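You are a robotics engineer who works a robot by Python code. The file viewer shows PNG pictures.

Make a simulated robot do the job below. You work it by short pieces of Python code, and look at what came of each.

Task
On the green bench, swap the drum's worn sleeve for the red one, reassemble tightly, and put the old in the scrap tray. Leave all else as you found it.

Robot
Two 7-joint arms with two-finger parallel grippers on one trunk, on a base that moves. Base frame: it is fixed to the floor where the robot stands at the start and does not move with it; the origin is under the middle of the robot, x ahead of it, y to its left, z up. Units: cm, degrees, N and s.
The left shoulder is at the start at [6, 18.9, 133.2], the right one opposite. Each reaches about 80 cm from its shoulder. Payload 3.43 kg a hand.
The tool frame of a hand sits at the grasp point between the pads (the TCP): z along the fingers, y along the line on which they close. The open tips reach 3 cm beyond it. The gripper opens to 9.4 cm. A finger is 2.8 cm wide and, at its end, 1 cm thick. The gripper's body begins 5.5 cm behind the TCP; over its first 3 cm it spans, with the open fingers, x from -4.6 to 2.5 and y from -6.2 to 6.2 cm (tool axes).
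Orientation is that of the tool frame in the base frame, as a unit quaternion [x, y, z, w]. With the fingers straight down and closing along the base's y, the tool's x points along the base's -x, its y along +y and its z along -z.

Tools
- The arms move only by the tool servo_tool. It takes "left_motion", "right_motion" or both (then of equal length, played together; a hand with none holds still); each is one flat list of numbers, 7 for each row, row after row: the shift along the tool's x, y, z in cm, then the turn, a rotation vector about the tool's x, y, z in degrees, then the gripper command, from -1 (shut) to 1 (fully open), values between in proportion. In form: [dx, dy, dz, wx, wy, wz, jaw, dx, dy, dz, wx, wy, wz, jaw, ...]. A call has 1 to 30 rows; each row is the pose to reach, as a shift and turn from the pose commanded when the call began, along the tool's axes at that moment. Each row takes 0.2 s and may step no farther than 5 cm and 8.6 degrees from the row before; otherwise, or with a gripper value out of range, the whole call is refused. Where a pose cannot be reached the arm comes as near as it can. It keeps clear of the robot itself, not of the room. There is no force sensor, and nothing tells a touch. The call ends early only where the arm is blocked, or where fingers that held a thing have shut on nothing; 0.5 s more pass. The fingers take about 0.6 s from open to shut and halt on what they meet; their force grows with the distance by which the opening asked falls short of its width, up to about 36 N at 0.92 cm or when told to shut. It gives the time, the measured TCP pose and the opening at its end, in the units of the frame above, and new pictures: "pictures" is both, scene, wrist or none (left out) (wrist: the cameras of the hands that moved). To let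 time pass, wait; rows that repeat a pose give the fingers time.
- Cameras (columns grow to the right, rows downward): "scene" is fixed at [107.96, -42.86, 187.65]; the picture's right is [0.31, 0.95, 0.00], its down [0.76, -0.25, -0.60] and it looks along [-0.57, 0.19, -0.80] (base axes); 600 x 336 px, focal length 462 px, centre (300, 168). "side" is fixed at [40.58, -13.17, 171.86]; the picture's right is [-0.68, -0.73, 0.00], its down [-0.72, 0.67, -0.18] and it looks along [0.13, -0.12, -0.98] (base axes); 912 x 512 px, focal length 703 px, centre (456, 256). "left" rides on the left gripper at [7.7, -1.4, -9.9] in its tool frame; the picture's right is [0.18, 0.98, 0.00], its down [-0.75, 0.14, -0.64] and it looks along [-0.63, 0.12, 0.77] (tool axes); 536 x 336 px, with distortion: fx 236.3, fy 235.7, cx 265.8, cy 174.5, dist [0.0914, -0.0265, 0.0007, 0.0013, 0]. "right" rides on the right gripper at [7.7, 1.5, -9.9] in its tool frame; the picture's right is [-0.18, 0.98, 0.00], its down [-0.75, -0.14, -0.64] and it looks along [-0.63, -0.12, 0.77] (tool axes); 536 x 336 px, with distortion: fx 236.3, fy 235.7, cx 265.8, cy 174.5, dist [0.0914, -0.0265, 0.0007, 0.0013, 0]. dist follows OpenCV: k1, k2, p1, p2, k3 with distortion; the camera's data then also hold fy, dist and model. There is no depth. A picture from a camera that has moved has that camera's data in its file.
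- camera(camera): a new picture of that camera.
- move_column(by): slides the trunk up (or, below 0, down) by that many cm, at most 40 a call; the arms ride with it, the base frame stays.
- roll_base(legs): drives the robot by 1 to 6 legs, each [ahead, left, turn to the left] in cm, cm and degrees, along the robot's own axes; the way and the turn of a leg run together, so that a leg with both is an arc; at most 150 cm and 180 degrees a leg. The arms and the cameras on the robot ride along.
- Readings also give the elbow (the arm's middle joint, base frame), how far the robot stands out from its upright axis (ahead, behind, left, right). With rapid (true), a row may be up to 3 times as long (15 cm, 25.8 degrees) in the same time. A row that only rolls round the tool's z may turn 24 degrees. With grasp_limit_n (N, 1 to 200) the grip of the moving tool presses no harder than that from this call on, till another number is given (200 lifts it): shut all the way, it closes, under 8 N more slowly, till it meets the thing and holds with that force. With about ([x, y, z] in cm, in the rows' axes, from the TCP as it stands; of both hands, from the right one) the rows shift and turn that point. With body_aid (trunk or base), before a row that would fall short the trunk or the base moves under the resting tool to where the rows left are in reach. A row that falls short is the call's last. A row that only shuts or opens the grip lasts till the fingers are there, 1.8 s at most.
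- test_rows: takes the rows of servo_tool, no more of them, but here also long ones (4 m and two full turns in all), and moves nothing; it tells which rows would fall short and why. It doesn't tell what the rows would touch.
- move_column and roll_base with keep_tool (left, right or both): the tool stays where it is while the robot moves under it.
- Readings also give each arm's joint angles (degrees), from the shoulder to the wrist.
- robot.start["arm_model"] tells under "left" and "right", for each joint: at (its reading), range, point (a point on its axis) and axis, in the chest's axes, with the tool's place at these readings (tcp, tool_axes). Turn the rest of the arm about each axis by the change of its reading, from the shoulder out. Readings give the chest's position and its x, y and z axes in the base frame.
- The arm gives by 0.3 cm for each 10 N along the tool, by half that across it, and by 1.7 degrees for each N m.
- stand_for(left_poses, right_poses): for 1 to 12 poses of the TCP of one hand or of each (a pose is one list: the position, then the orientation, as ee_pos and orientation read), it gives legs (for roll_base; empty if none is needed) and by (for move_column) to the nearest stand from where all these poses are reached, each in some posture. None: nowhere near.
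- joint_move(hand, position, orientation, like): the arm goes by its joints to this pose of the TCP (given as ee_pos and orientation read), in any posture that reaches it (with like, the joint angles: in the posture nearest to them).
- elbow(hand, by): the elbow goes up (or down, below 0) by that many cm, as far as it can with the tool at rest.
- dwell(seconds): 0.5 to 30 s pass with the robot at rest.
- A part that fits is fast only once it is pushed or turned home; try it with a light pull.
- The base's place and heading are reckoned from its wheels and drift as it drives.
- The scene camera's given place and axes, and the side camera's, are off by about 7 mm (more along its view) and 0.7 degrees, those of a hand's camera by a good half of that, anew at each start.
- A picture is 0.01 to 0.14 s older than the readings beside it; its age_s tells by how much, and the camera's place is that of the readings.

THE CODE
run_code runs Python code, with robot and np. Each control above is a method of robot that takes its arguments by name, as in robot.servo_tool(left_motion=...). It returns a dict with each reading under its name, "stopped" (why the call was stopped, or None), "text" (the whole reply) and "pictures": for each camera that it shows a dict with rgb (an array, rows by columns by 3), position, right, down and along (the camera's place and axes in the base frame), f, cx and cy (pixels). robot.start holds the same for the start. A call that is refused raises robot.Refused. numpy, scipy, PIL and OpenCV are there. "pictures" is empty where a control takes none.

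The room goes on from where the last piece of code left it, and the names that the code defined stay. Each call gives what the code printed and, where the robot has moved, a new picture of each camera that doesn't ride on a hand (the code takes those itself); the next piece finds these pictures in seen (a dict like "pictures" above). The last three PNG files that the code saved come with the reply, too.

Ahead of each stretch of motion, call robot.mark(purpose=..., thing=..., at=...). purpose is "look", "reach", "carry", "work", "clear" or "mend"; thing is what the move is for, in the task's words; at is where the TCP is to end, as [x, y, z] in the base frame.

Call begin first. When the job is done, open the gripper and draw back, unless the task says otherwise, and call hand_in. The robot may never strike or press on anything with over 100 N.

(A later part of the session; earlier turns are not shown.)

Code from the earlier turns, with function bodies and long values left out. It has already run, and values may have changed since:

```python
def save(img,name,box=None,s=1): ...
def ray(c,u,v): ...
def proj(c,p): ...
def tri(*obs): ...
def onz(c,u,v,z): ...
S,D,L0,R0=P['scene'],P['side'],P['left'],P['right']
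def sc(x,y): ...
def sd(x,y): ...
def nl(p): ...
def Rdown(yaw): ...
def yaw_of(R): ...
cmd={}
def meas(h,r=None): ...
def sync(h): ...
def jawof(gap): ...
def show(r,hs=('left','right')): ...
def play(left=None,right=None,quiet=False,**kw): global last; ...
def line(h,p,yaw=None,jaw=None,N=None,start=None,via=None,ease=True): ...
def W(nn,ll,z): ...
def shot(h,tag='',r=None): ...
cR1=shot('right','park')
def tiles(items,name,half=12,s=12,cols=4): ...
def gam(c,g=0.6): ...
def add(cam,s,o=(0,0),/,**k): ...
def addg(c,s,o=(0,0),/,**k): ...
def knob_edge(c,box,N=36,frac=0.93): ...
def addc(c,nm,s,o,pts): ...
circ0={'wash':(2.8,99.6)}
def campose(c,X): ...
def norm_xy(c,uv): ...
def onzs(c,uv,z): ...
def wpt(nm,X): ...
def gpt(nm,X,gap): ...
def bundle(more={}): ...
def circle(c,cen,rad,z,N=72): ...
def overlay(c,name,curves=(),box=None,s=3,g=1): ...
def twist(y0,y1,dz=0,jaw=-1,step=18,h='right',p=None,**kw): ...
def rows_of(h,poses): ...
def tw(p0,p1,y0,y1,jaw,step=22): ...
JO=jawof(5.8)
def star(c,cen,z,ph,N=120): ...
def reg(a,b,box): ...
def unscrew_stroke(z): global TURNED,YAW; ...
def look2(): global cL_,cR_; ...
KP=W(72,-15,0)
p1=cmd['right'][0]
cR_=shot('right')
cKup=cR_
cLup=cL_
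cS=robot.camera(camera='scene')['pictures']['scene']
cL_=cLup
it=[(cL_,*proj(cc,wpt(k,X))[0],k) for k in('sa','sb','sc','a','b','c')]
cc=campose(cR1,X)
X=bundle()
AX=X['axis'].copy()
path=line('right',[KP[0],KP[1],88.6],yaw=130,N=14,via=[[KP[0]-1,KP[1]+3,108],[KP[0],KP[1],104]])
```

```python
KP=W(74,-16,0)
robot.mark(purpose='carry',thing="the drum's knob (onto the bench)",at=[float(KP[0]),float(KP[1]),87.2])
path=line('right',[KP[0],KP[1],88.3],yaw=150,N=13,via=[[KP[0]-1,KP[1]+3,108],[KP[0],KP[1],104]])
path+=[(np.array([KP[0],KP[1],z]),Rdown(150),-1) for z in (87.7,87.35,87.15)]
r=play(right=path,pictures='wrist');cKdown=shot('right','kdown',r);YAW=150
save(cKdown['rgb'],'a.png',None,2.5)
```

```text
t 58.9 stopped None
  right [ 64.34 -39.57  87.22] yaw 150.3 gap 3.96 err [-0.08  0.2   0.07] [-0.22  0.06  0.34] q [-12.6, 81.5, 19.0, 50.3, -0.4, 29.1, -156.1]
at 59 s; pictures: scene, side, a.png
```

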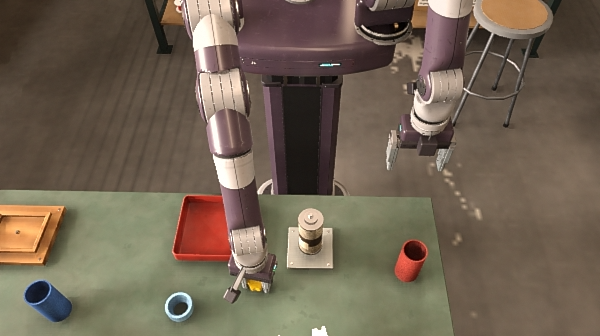

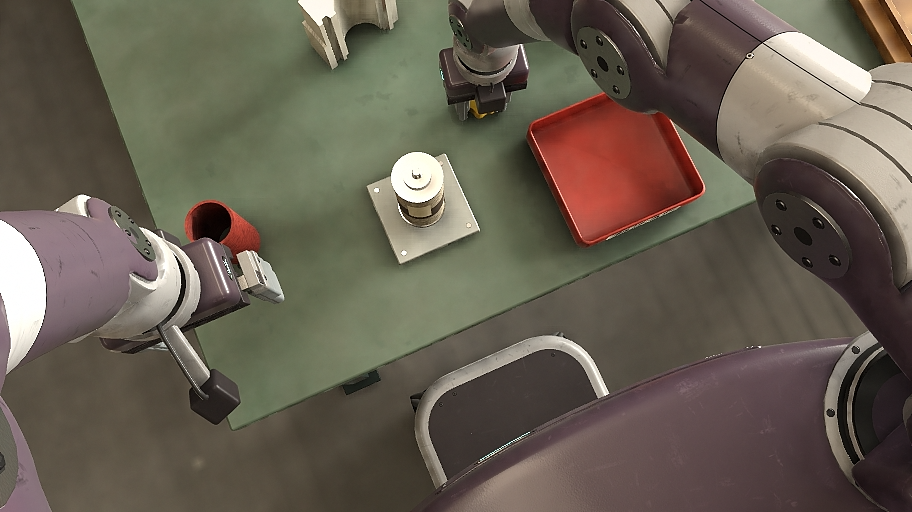

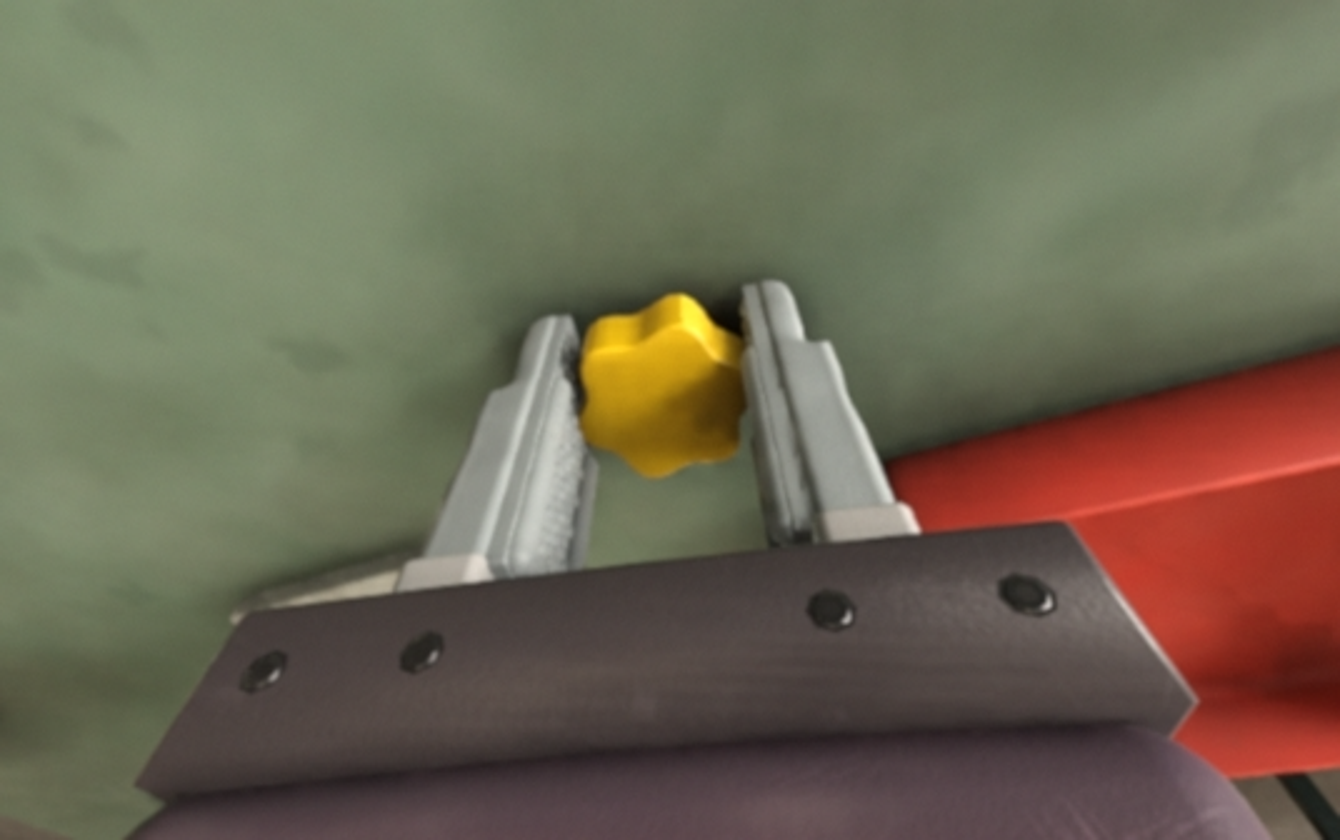

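```python
robot.mark(purpose='clear',thing="the drum's knob",at=[float(KP[0]),float(KP[1]),92])
p1=cmd['right'][0]-[0,0,.12];KPOSE=(p1.copy(),150)
r=play(right=[(p1,Rdown(150),-1),(p1,Rdown(150),JO)],pictures='wrist');cKrel=shot('right','krel',r)
robot.mark(purpose='reach',thing="the drum's washer",at=[float(AX[0]),float(AX[1]),101.4])
pw=np.array([AX[0]+0.08,AX[1]-0.2,104.3])
path=line('right',pw,N=15,via=[[KP[0],KP[1],103],[KP[0],KP[1],108.5],[pw[0],pw[1],108.5]])
path=[(p,R,JO if i<5 else jawof(4.6)) for i,(p,R,j) in enumerate(path)]
print([(round(np.linalg.norm(p[:2]-AX),1),round(p[2],1)) for p,_,_ in path])
r=play(right=path,pictures='wrist');cW1=shot('right','w1',r)
save(cKrel['rgb'],'b.png',(130,0,400,240),3)
cc=campose(cW1,X);overlay(cW1,'a.png',[circle(cc,AX,2.82,98.33),circle(cc,AX,1.42,99.1),circle(cc,AX,.41,100.34,20)],(130,0,400,240),4)
```

```text
t 59.5 stopped None
  right [ 64.35 -39.53  87.19] yaw 150.3 gap 5.75 err [-0.07  0.24  0.16] [-0.22  0.06  0.34] q [-12.6, 81.7, 18.9, 50.1, -0.5, 29.3, -156.2]
[(np.float64(16.0), np.float64(89.5)), (np.float64(15.9), np.float64(92.3)), (np.float64(15.8), np.float64(95.4)), (np.float64(15.4), np.float64(98.3)), (np.float64(14.7), np.float64(100.9)), (np.float64(13.6), np.float64(103.2)), (np.float64(12.0), np.float64(104.9)), (np.float64(10.0), np.float64(106.0)), (np.float64(7.8), np.float64(106.7)), (np.float64(5.6), np.float64(106.9)), (np.float64(3.6), np.float64(106.7)), (np.float64(2.0), np.float64(106.3)), (np.float64(0.9), np.float64(105.6)), (np.float64(0.4), np.float64(104.9)), (np.float64(0.2), np.float64(104.3))]
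t 62.8 stopped None
  right [ 59.   -24.67 104.26] yaw 149.9 gap 4.57 err [-0.08  0.26 -0.04] [-0.16  0.28 -0.13] q [-32.1, 42.9, 28.1, 81.4, -0.3, 27.9, -136.3]
at 63 s; pictures: scene, side, b.png, a.png
```

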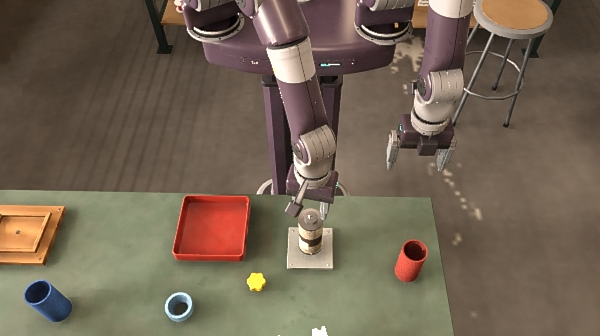

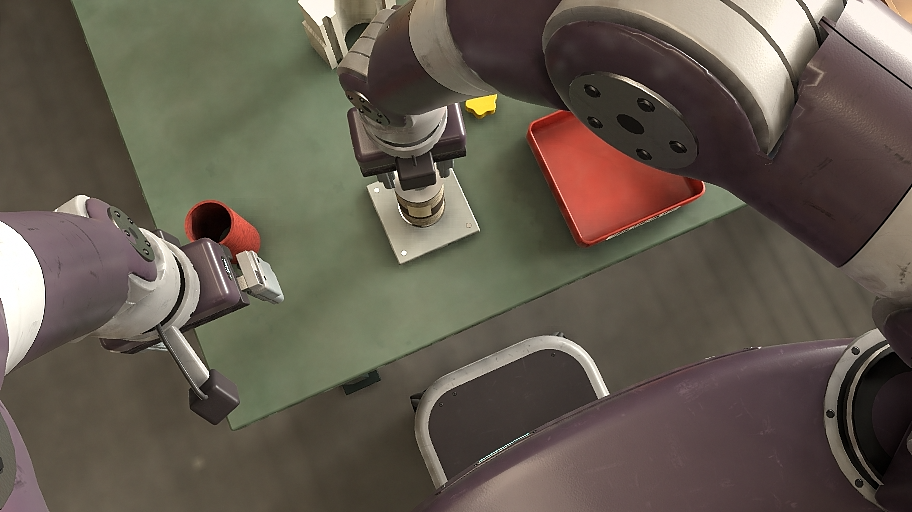

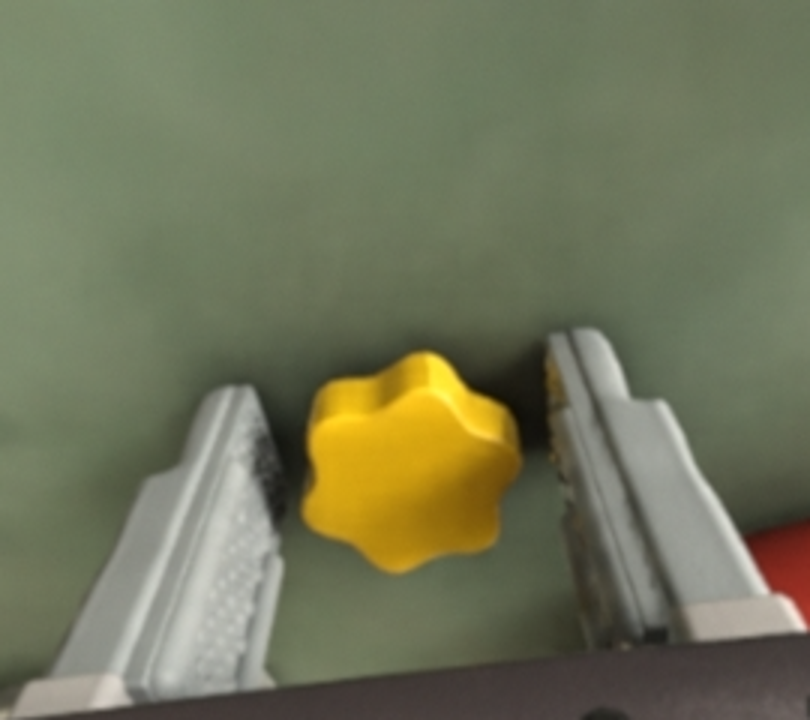

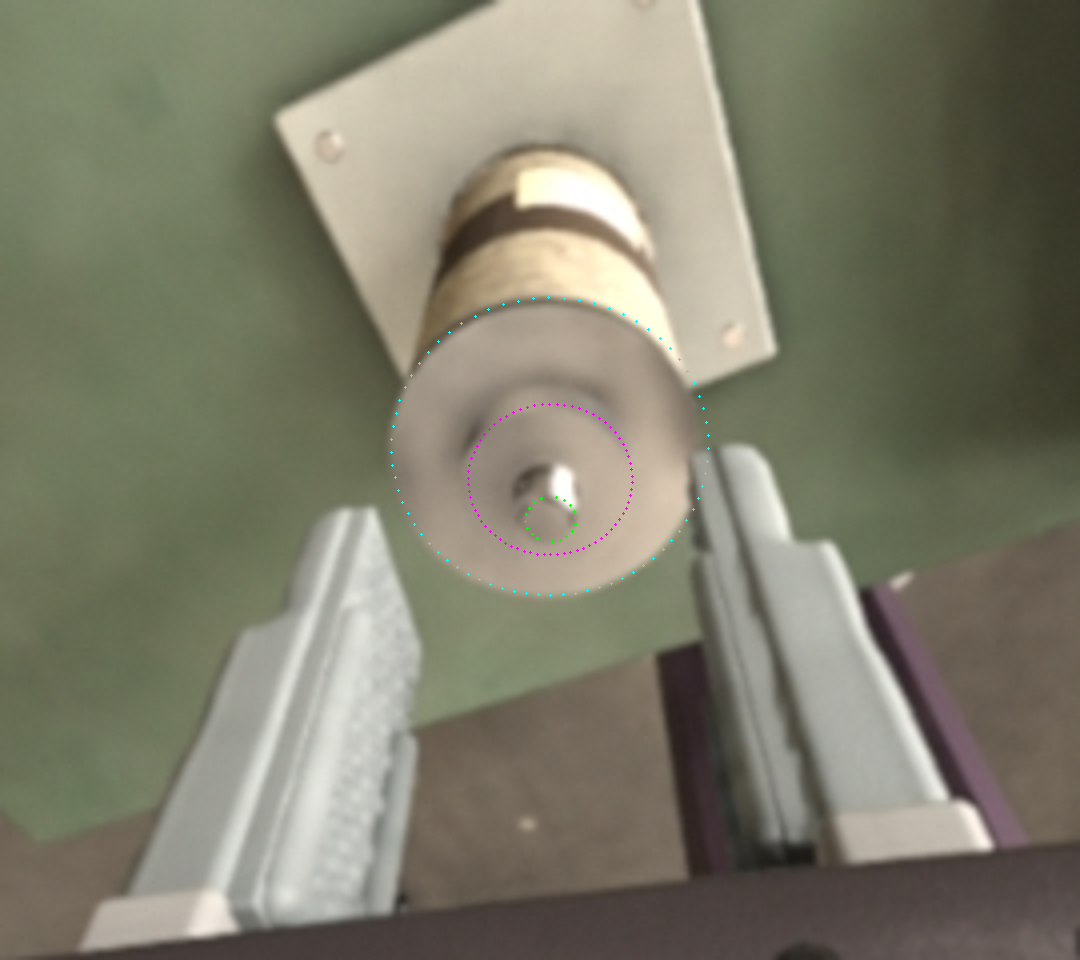

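```python
pw=cmd['right'][0].copy();pw[1]-=0.06;pw[2]=101.42
r=play(right=line('right',pw,jaw=jawof(3.9),N=4)+[(pw,Rdown(150),-1)],pictures='wrist');cW2=shot('right','w2',r);cLW2=shot('left')
cc=campose(cW2,X);overlay(cW2,'a.png',[circle(cc,AX,2.82,98.33),circle(cc,AX,1.42,99.1),circle(cc,AX,.41,100.34,20)],(130,0,400,240),4)
save(gam(cLW2,.8)['rgb'],'b.png',(0,60,110,160),8)
```

```text
t 64.4 stopped None
  right [ 59.01 -24.84 101.37] yaw 149.9 gap 2.83 err [-0.07  0.15 -0.05] [-0.13  0.39 -0.13] q [-31.9, 47.0, 28.8, 79.0, -0.1, 25.5, -136.8]
at 64 s; pictures: scene, side, a.png, b.png
```

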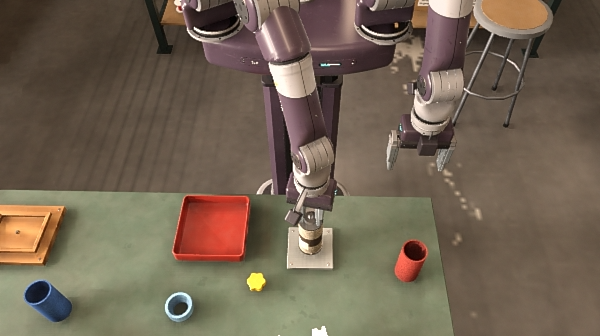

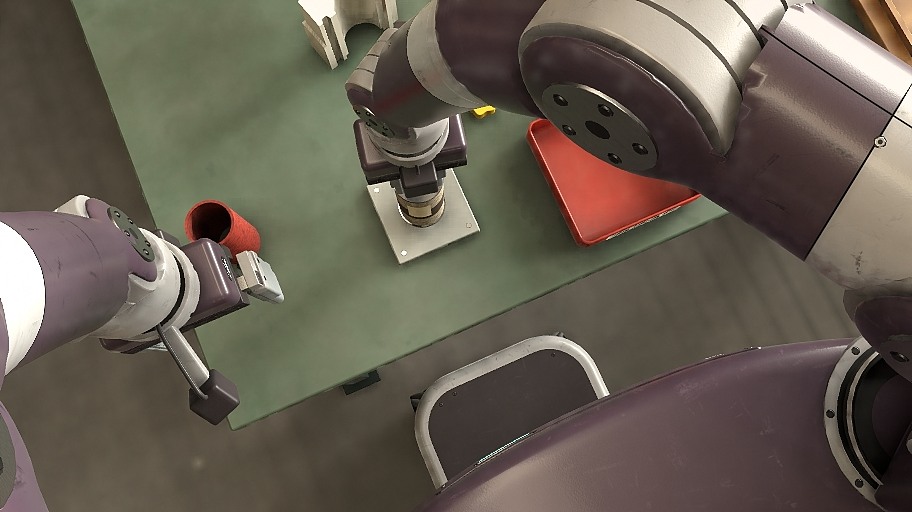

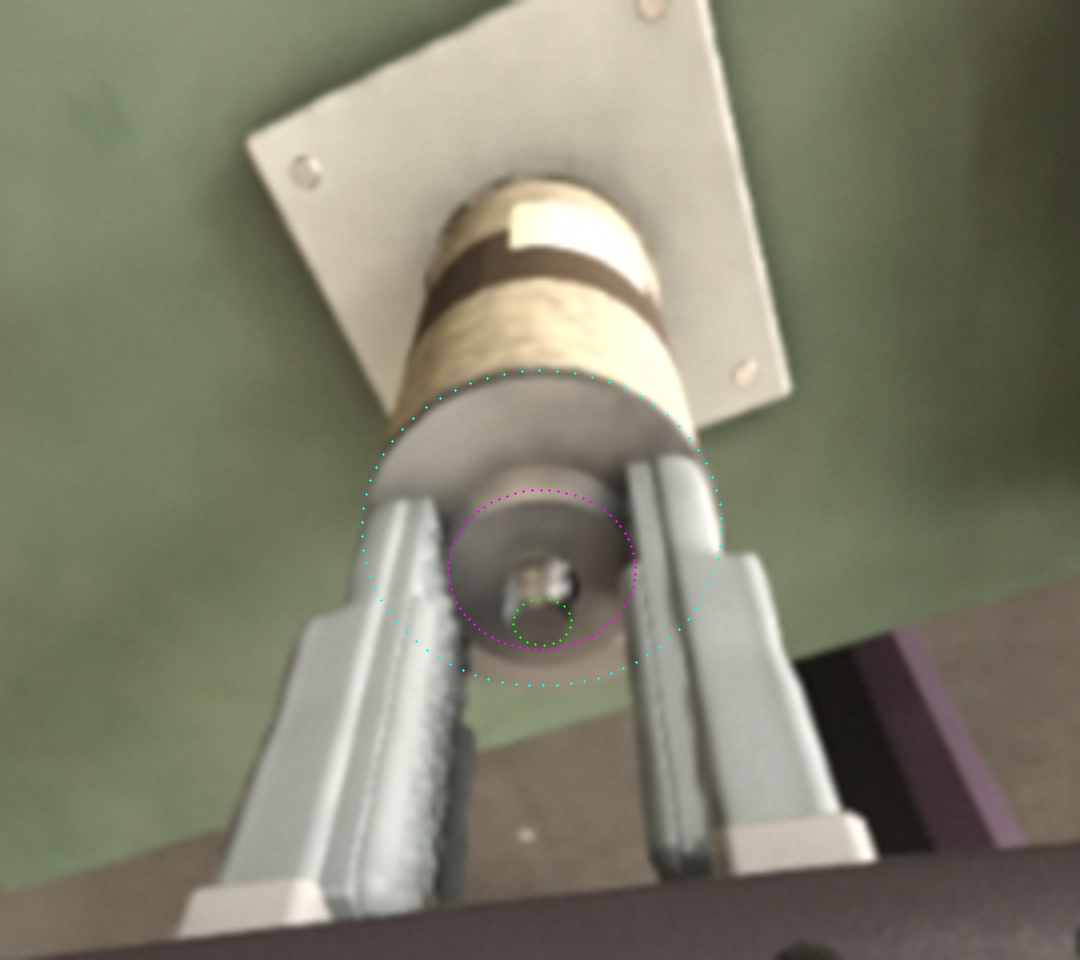

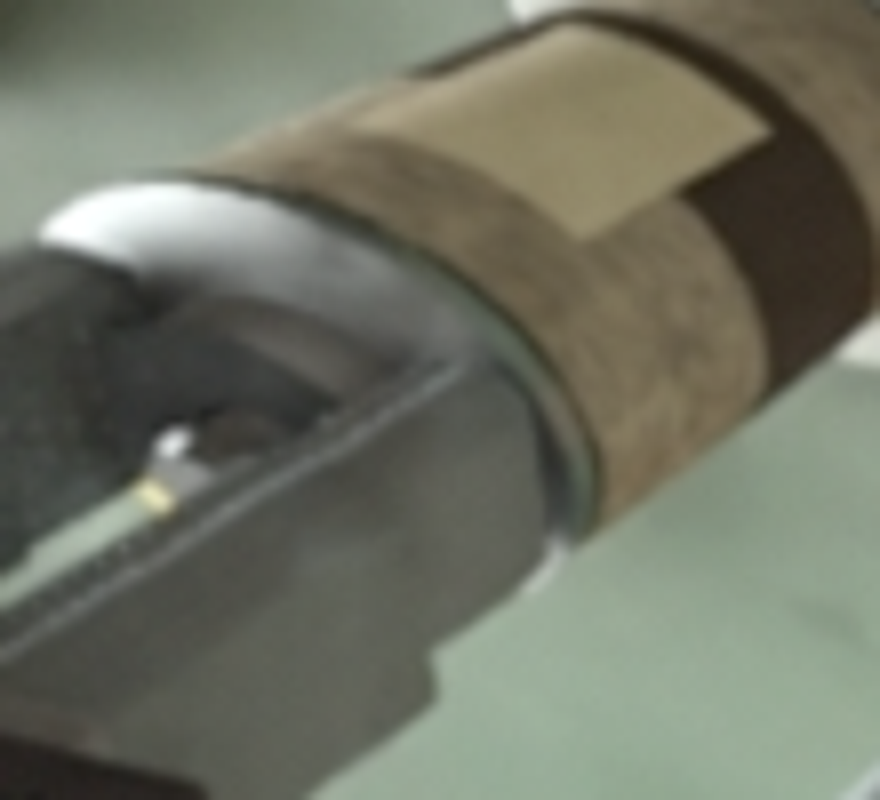

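```python
WPOSE=cmd['right'][0].copy()
PARK=W(62,-52,106)
robot.mark(purpose='carry',thing="the drum's washer (lift off and hold aside)",at=[float(x) for x in PARK])
r=play(right=line('right',WPOSE+[0,0,3.2],N=6),pictures='wrist');cW3=shot('right','w3',r);cLW3=shot('left')
save(np.hstack([cW2['rgb'][:240,170:360],cW3['rgb'][:240,170:360]]),'a.png',None,4)
save(gam(cLW3,.8)['rgb'],'b.png',(0,60,110,180),8)
```

```text
t 66.0 stopped None
  right [ 59.04 -24.77 104.6 ] yaw 149.9 gap 2.83 err [-0.04  0.22 -0.02] [-0.13  0.39 -0.13] q [-31.9, 42.4, 28.1, 81.6, 0.0, 28.2, -136.8]
at 66 s; pictures: scene, side, a.png, b.png
```

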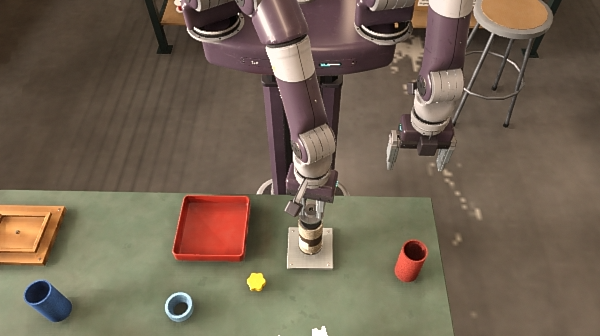

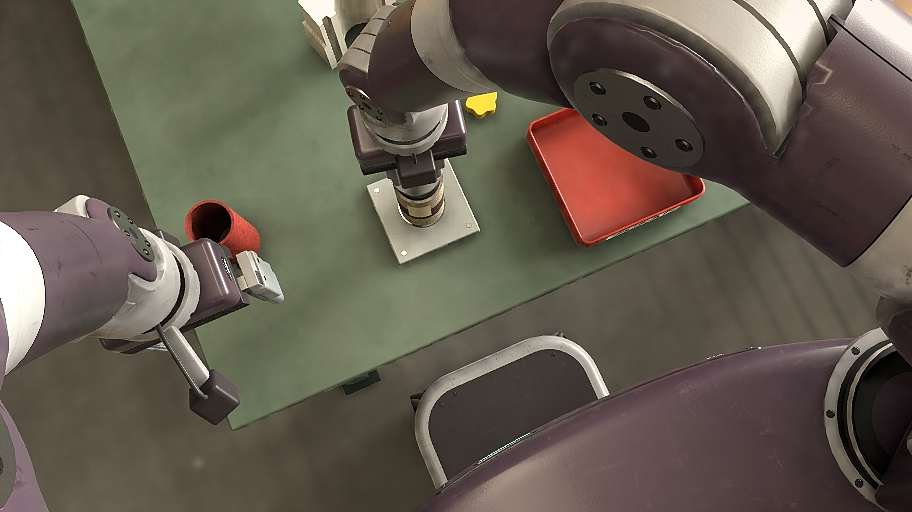

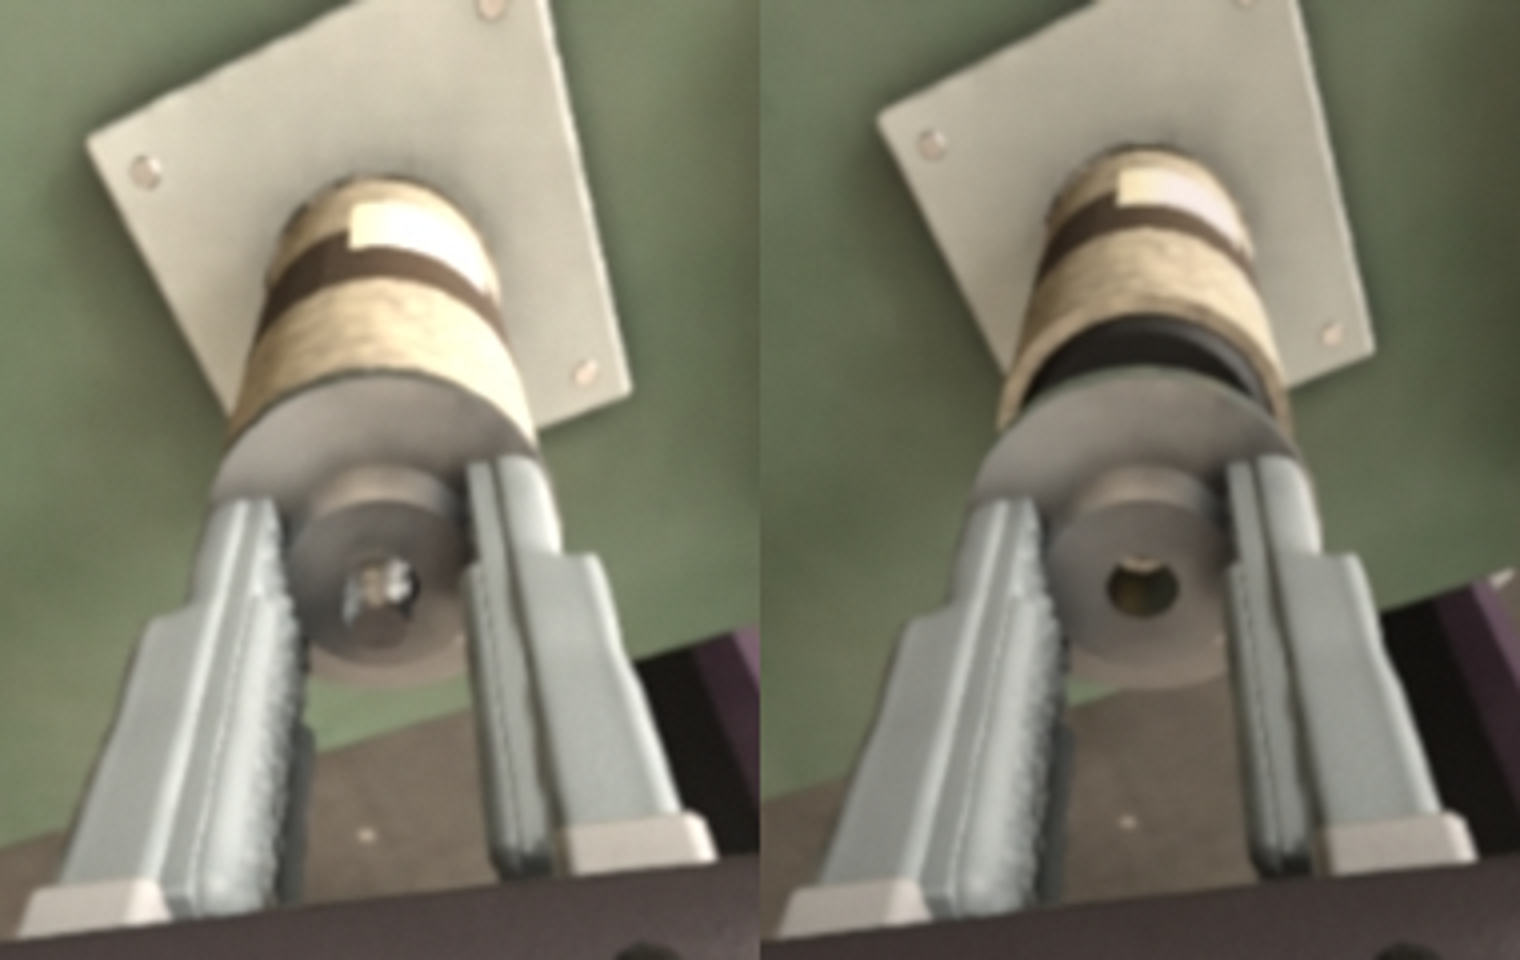

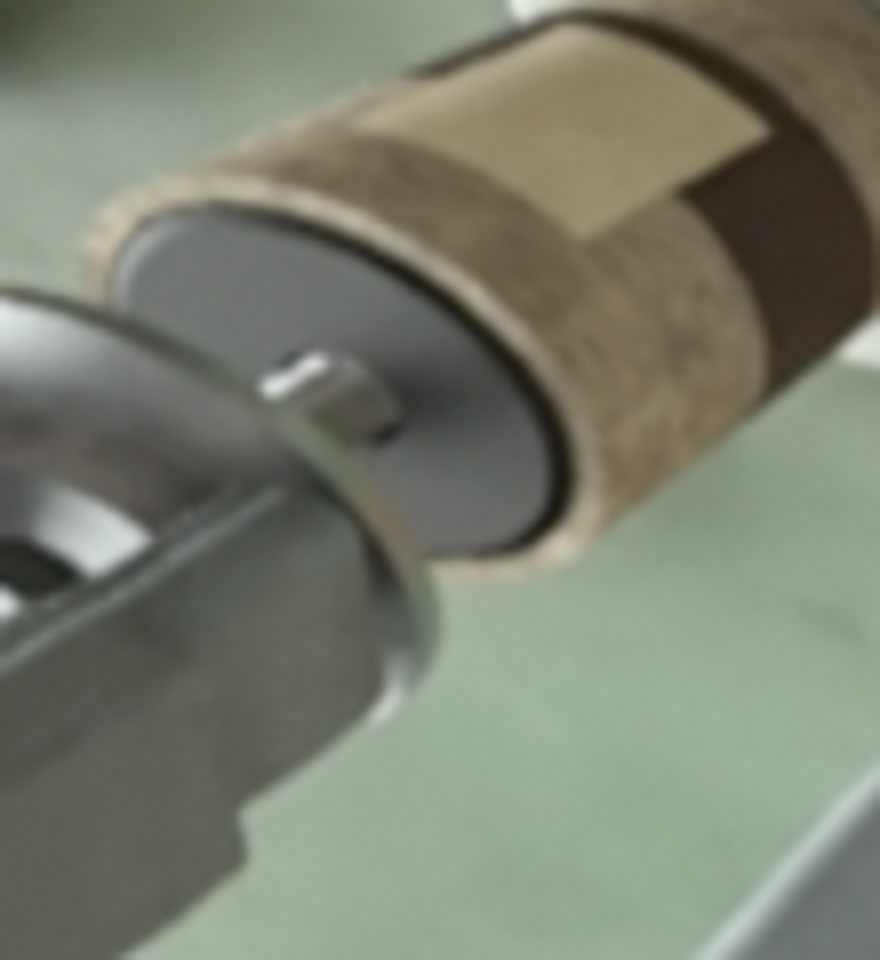

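```python
def virt(c,p,R):
    Q=R*c['R'].inv();cc=campose(c,{c['h']:X[c['h']]})
    return dict(cc,position=Q.apply(cc['position']-c['tcp'])+p,right=Q.apply(cc['right']),down=Q.apply(cc['down']),along=Q.apply(cc['along']))
for pk_ in (W(62,-50,112),W(62,-50,116)):
  for yw in (0,10,20,30,100,115):
    print(pk_,yw,proj(virt(cW3,pk_,Rdown(yw)),[[*AX,101],[*AX,87]]).ravel())
PARK=W(62,-50,113)
pr=line('right',PARK,yaw=105,N=16,via=[cmd['right'][0]+[0,-3,7]])
pl=[cmd['left']]*4+line('left',[AX[0],AX[1],104],yaw=-25,N=12,jaw=jawof(8),via=[[AX[0],AX[1]+1,111]])
print(robot.test_rows(right_motion=rows_of('right',pr),left_motion=rows_of('left',pl))['text'])
print([round(np.linalg.norm(a[0]-b[0])) for a,b in zip(pl,pr)])
```

```text
[ 41.77 -67.82 112.  ] 0 [687.   171.72 576.21 111.57]
[ 41.77 -67.82 112.  ] 10 [614.16 219.69 523.3  154.72]
[ 41.77 -67.82 112.  ] 20 [543.06 252.33 475.59 186.11]
[ 41.77 -67.82 112.  ] 30 [481.66 274.15 432.95 208.78]
[ 41.77 -67.82 112.  ] 100 [181.77 302.17 198.32 241.31]
[ 41.77 -67.82 112.  ] 115 [115.87 289.67 147.28 226.95]
[ 41.77 -67.82 116.  ] 0 [652.87 150.22 552.   100.48]
[ 41.77 -67.82 116.  ] 10 [583.38 196.94 504.9  142.05]
[ 41.77 -67.82 116.  ] 20 [519.95 229.47 461.91 172.75]
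[ 41.77 -67.82 116.  ] 30 [465.05 251.86 422.92 195.23]
[ 41.77 -67.82 116.  ] 100 [187.31 281.9  201.87 228.1 ]
[ 41.77 -67.82 116.  ] 115 [126.47 268.57 153.9  213.59]
every row is in reach
[24, 24, 25, 26, 25, 25, 24, 24, 25, 27, 30, 33, 37, 41, 44, 47]
at 66 s; pictures: scene, side
```

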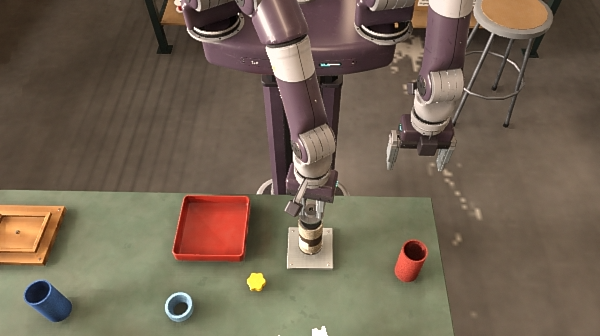

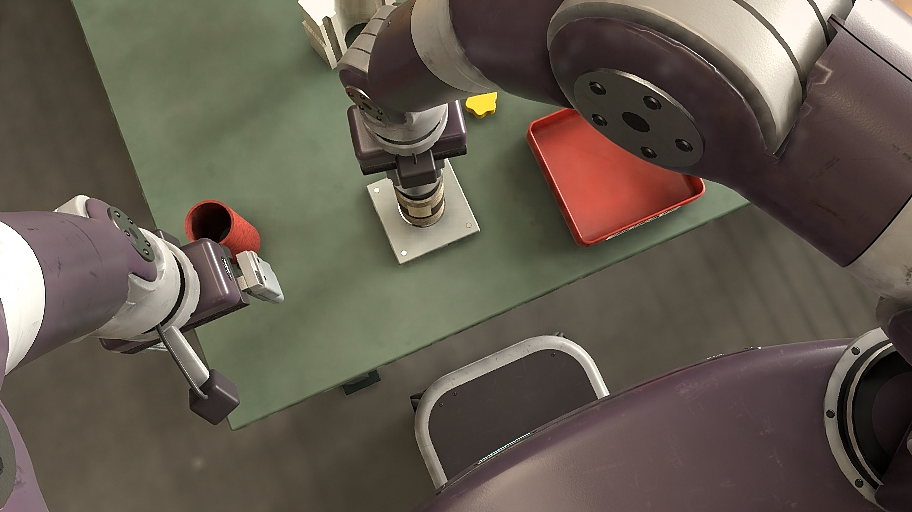

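```python
PARK=W(62,-51,105)
robot.mark(purpose='reach',thing="the worn sleeve (right hand holds the washer aside)",at=[float(AX[0]),float(AX[1]),96.5])
pr=line('right',PARK,yaw=100,N=16,via=[cmd['right'][0]+[-4,-12,3]]);pr+=[pr[-1]]
pl=[cmd['left']]*5+line('left',[AX[0],AX[1],104],yaw=-25,N=12,jaw=jawof(8),via=[[AX[0],AX[1]+1,111]])
r=play(left=pl,right=pr,pictures='wrist');cS1=shot('left','s1',r);cRp=shot('right','park',r)
cc=campose(cS1,X);overlay(cS1,'a.png',[circle(cc,AX,2.72,98.05),circle(cc,AX,.41,100.34,20),proj(cc,[wpt(k,X) for k in('a','b','c','d','sa','sb','sc','sd')])],(130,0,400,240),5)
save(cRp['rgb'],'b.png',None,2)
```

```text
t 67.9 stopped stopped in row 7 (right hand): the held thing left the tool; the commanded pose is now the measured one
  left [ 59.06  -5.39 111.84] yaw -19.2 gap 9.39 err [ 0.06 19.34  7.84] [-0.06  0.25  5.77] q [5.7, 14.7, 34.0, 113.1, -0.1, 18.3, -6.1]
  right [ 54.36 -37.15 106.24] yaw 130.7 gap 0.01 err [12.93 31.61  1.24] [-0.07 -0.09 30.71] q [-14.4, 31.1, 33.6, 94.7, 0.2, 20.5, -135.3]
time_s: 67.9
left_ee_pos: [59.06, -5.39, 111.84]
left_orientation: [0.167, 0.986, -0.001, -0.002]
left_finger_gap: 9.39
left_joint angles: [5.7, 14.7, 34.0, 113.1, -0.1, 18.3, -6.1]
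left_elbow: [47.39, -2.93, 157.09]
right_ee_pos: [54.36, -37.15, 106.24]
right_orientation: [0.909, -0.417, 0.001, 0.0]
right_finger_gap: 0.01
right_joint angles: [-14.4, 31.1, 33.6, 94.7, 0.2, 20.5, -135.3]
right_elbow: [41.41, -36.23, 150.79]
left joints allow a turn about the tool's z of: [160.0, -170.0]
right joints allow a turn about the tool's z of: [300.0, -30.0]
trunk travel left (down, up): [-90.9, 8.1]
robot x, y, heading: [17.74, -14.56, -18.6]
stands out: [50.3, 26.5, 28.2, 26.7]
chest position: [18.07, -14.56, 133.73]
chest axes: [[0.9468, -0.3218, -0.0014], [0.3218, 0.9468, -0.0012], [0.0018, 0.0007, 1.0]]
stopped in row 7 (right hand): the held thing left the tool; the commanded pose is now the measured one
at 68 s; pictures: scene, side, a.png, b.png
```

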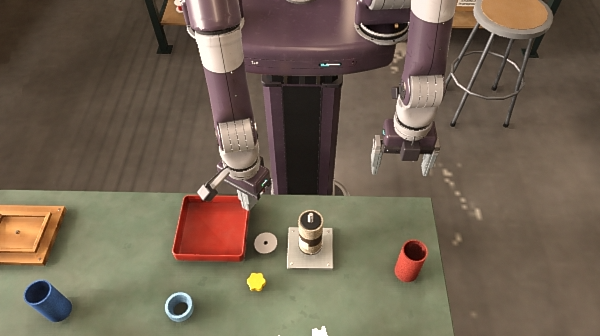

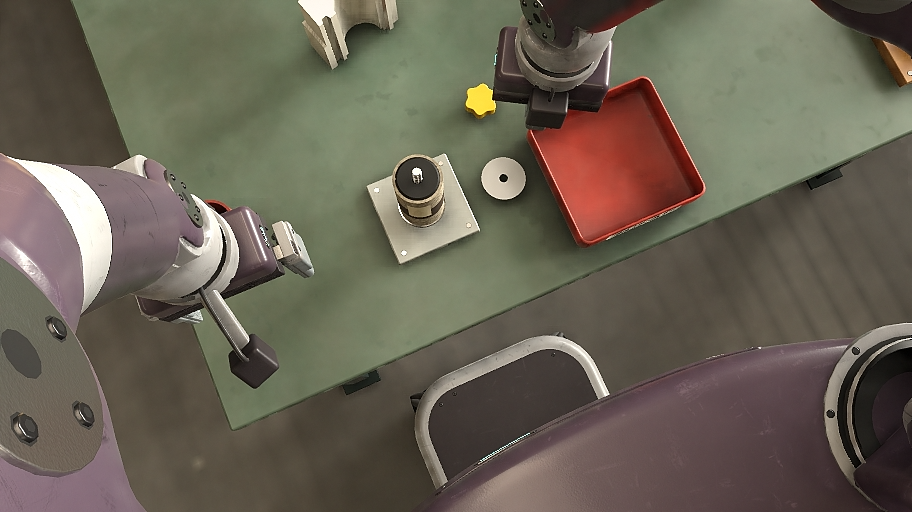

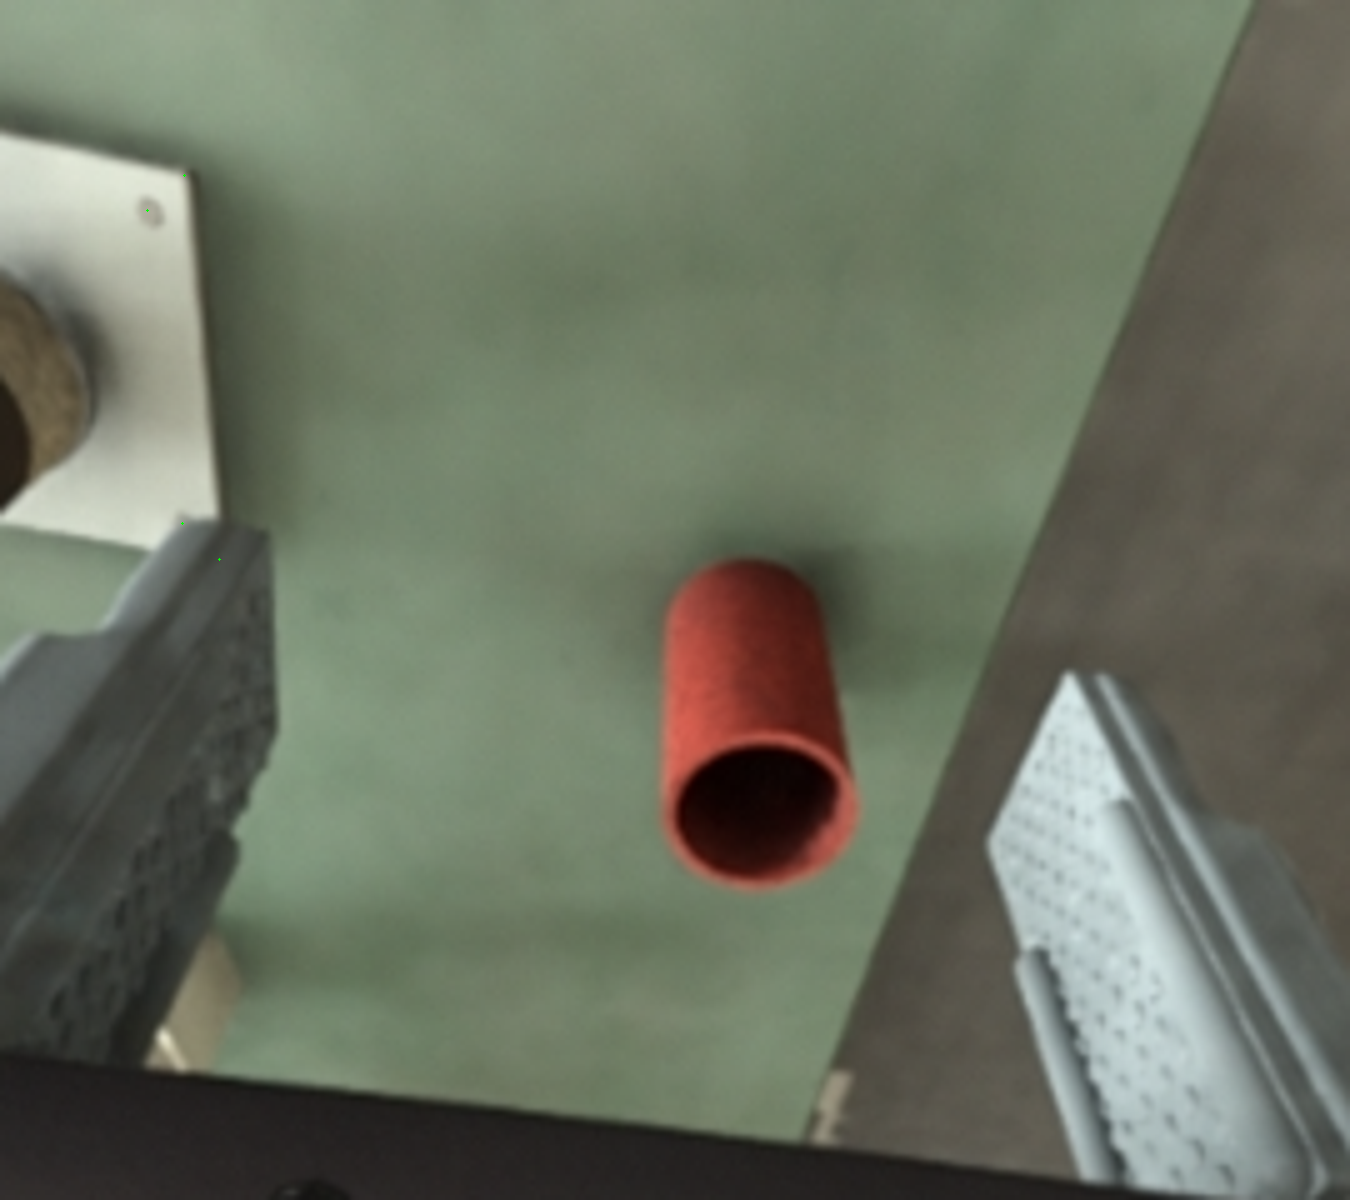

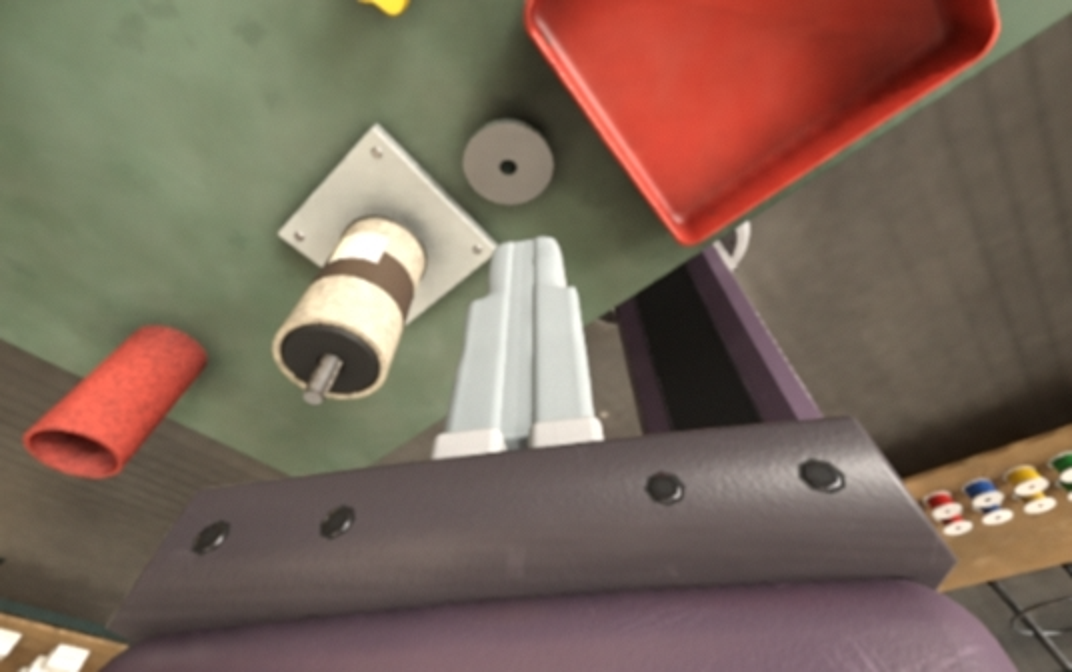

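```python
sync('left');sync('right');cmd['left']=cmd['left'][:2]+(1.0,)
S2=dict(seen['scene'],h='scene');D2=dict(seen['side'],h='side')
save(cRp['rgb'],'a.png',(120,40,300,220),7)
save(D2['rgb'],'b.png',(370,130,540,240),8)
save(gam(cS1,.8)['rgb'],'c.png',(0,0,190,160),7)
print(tri((campose(cRp,X),313/2,398/2),(campose(D2,X),416.5,172),(campose(S2,X),311,213.5)))
print(tri((campose(cRp,X),508/2,166/2),(campose(D2,X),503,177.5),(campose(S2,X),265.5,242.5)))
```

```text
(array([ 58.97, -24.75, 100.46]), [0.18, 0.05, 0.15])
(array([ 54.85, -34.59,  86.2 ]), [0.4, 0.05, 0.4])
at 68 s; pictures: a.png, b.png, c.png
```

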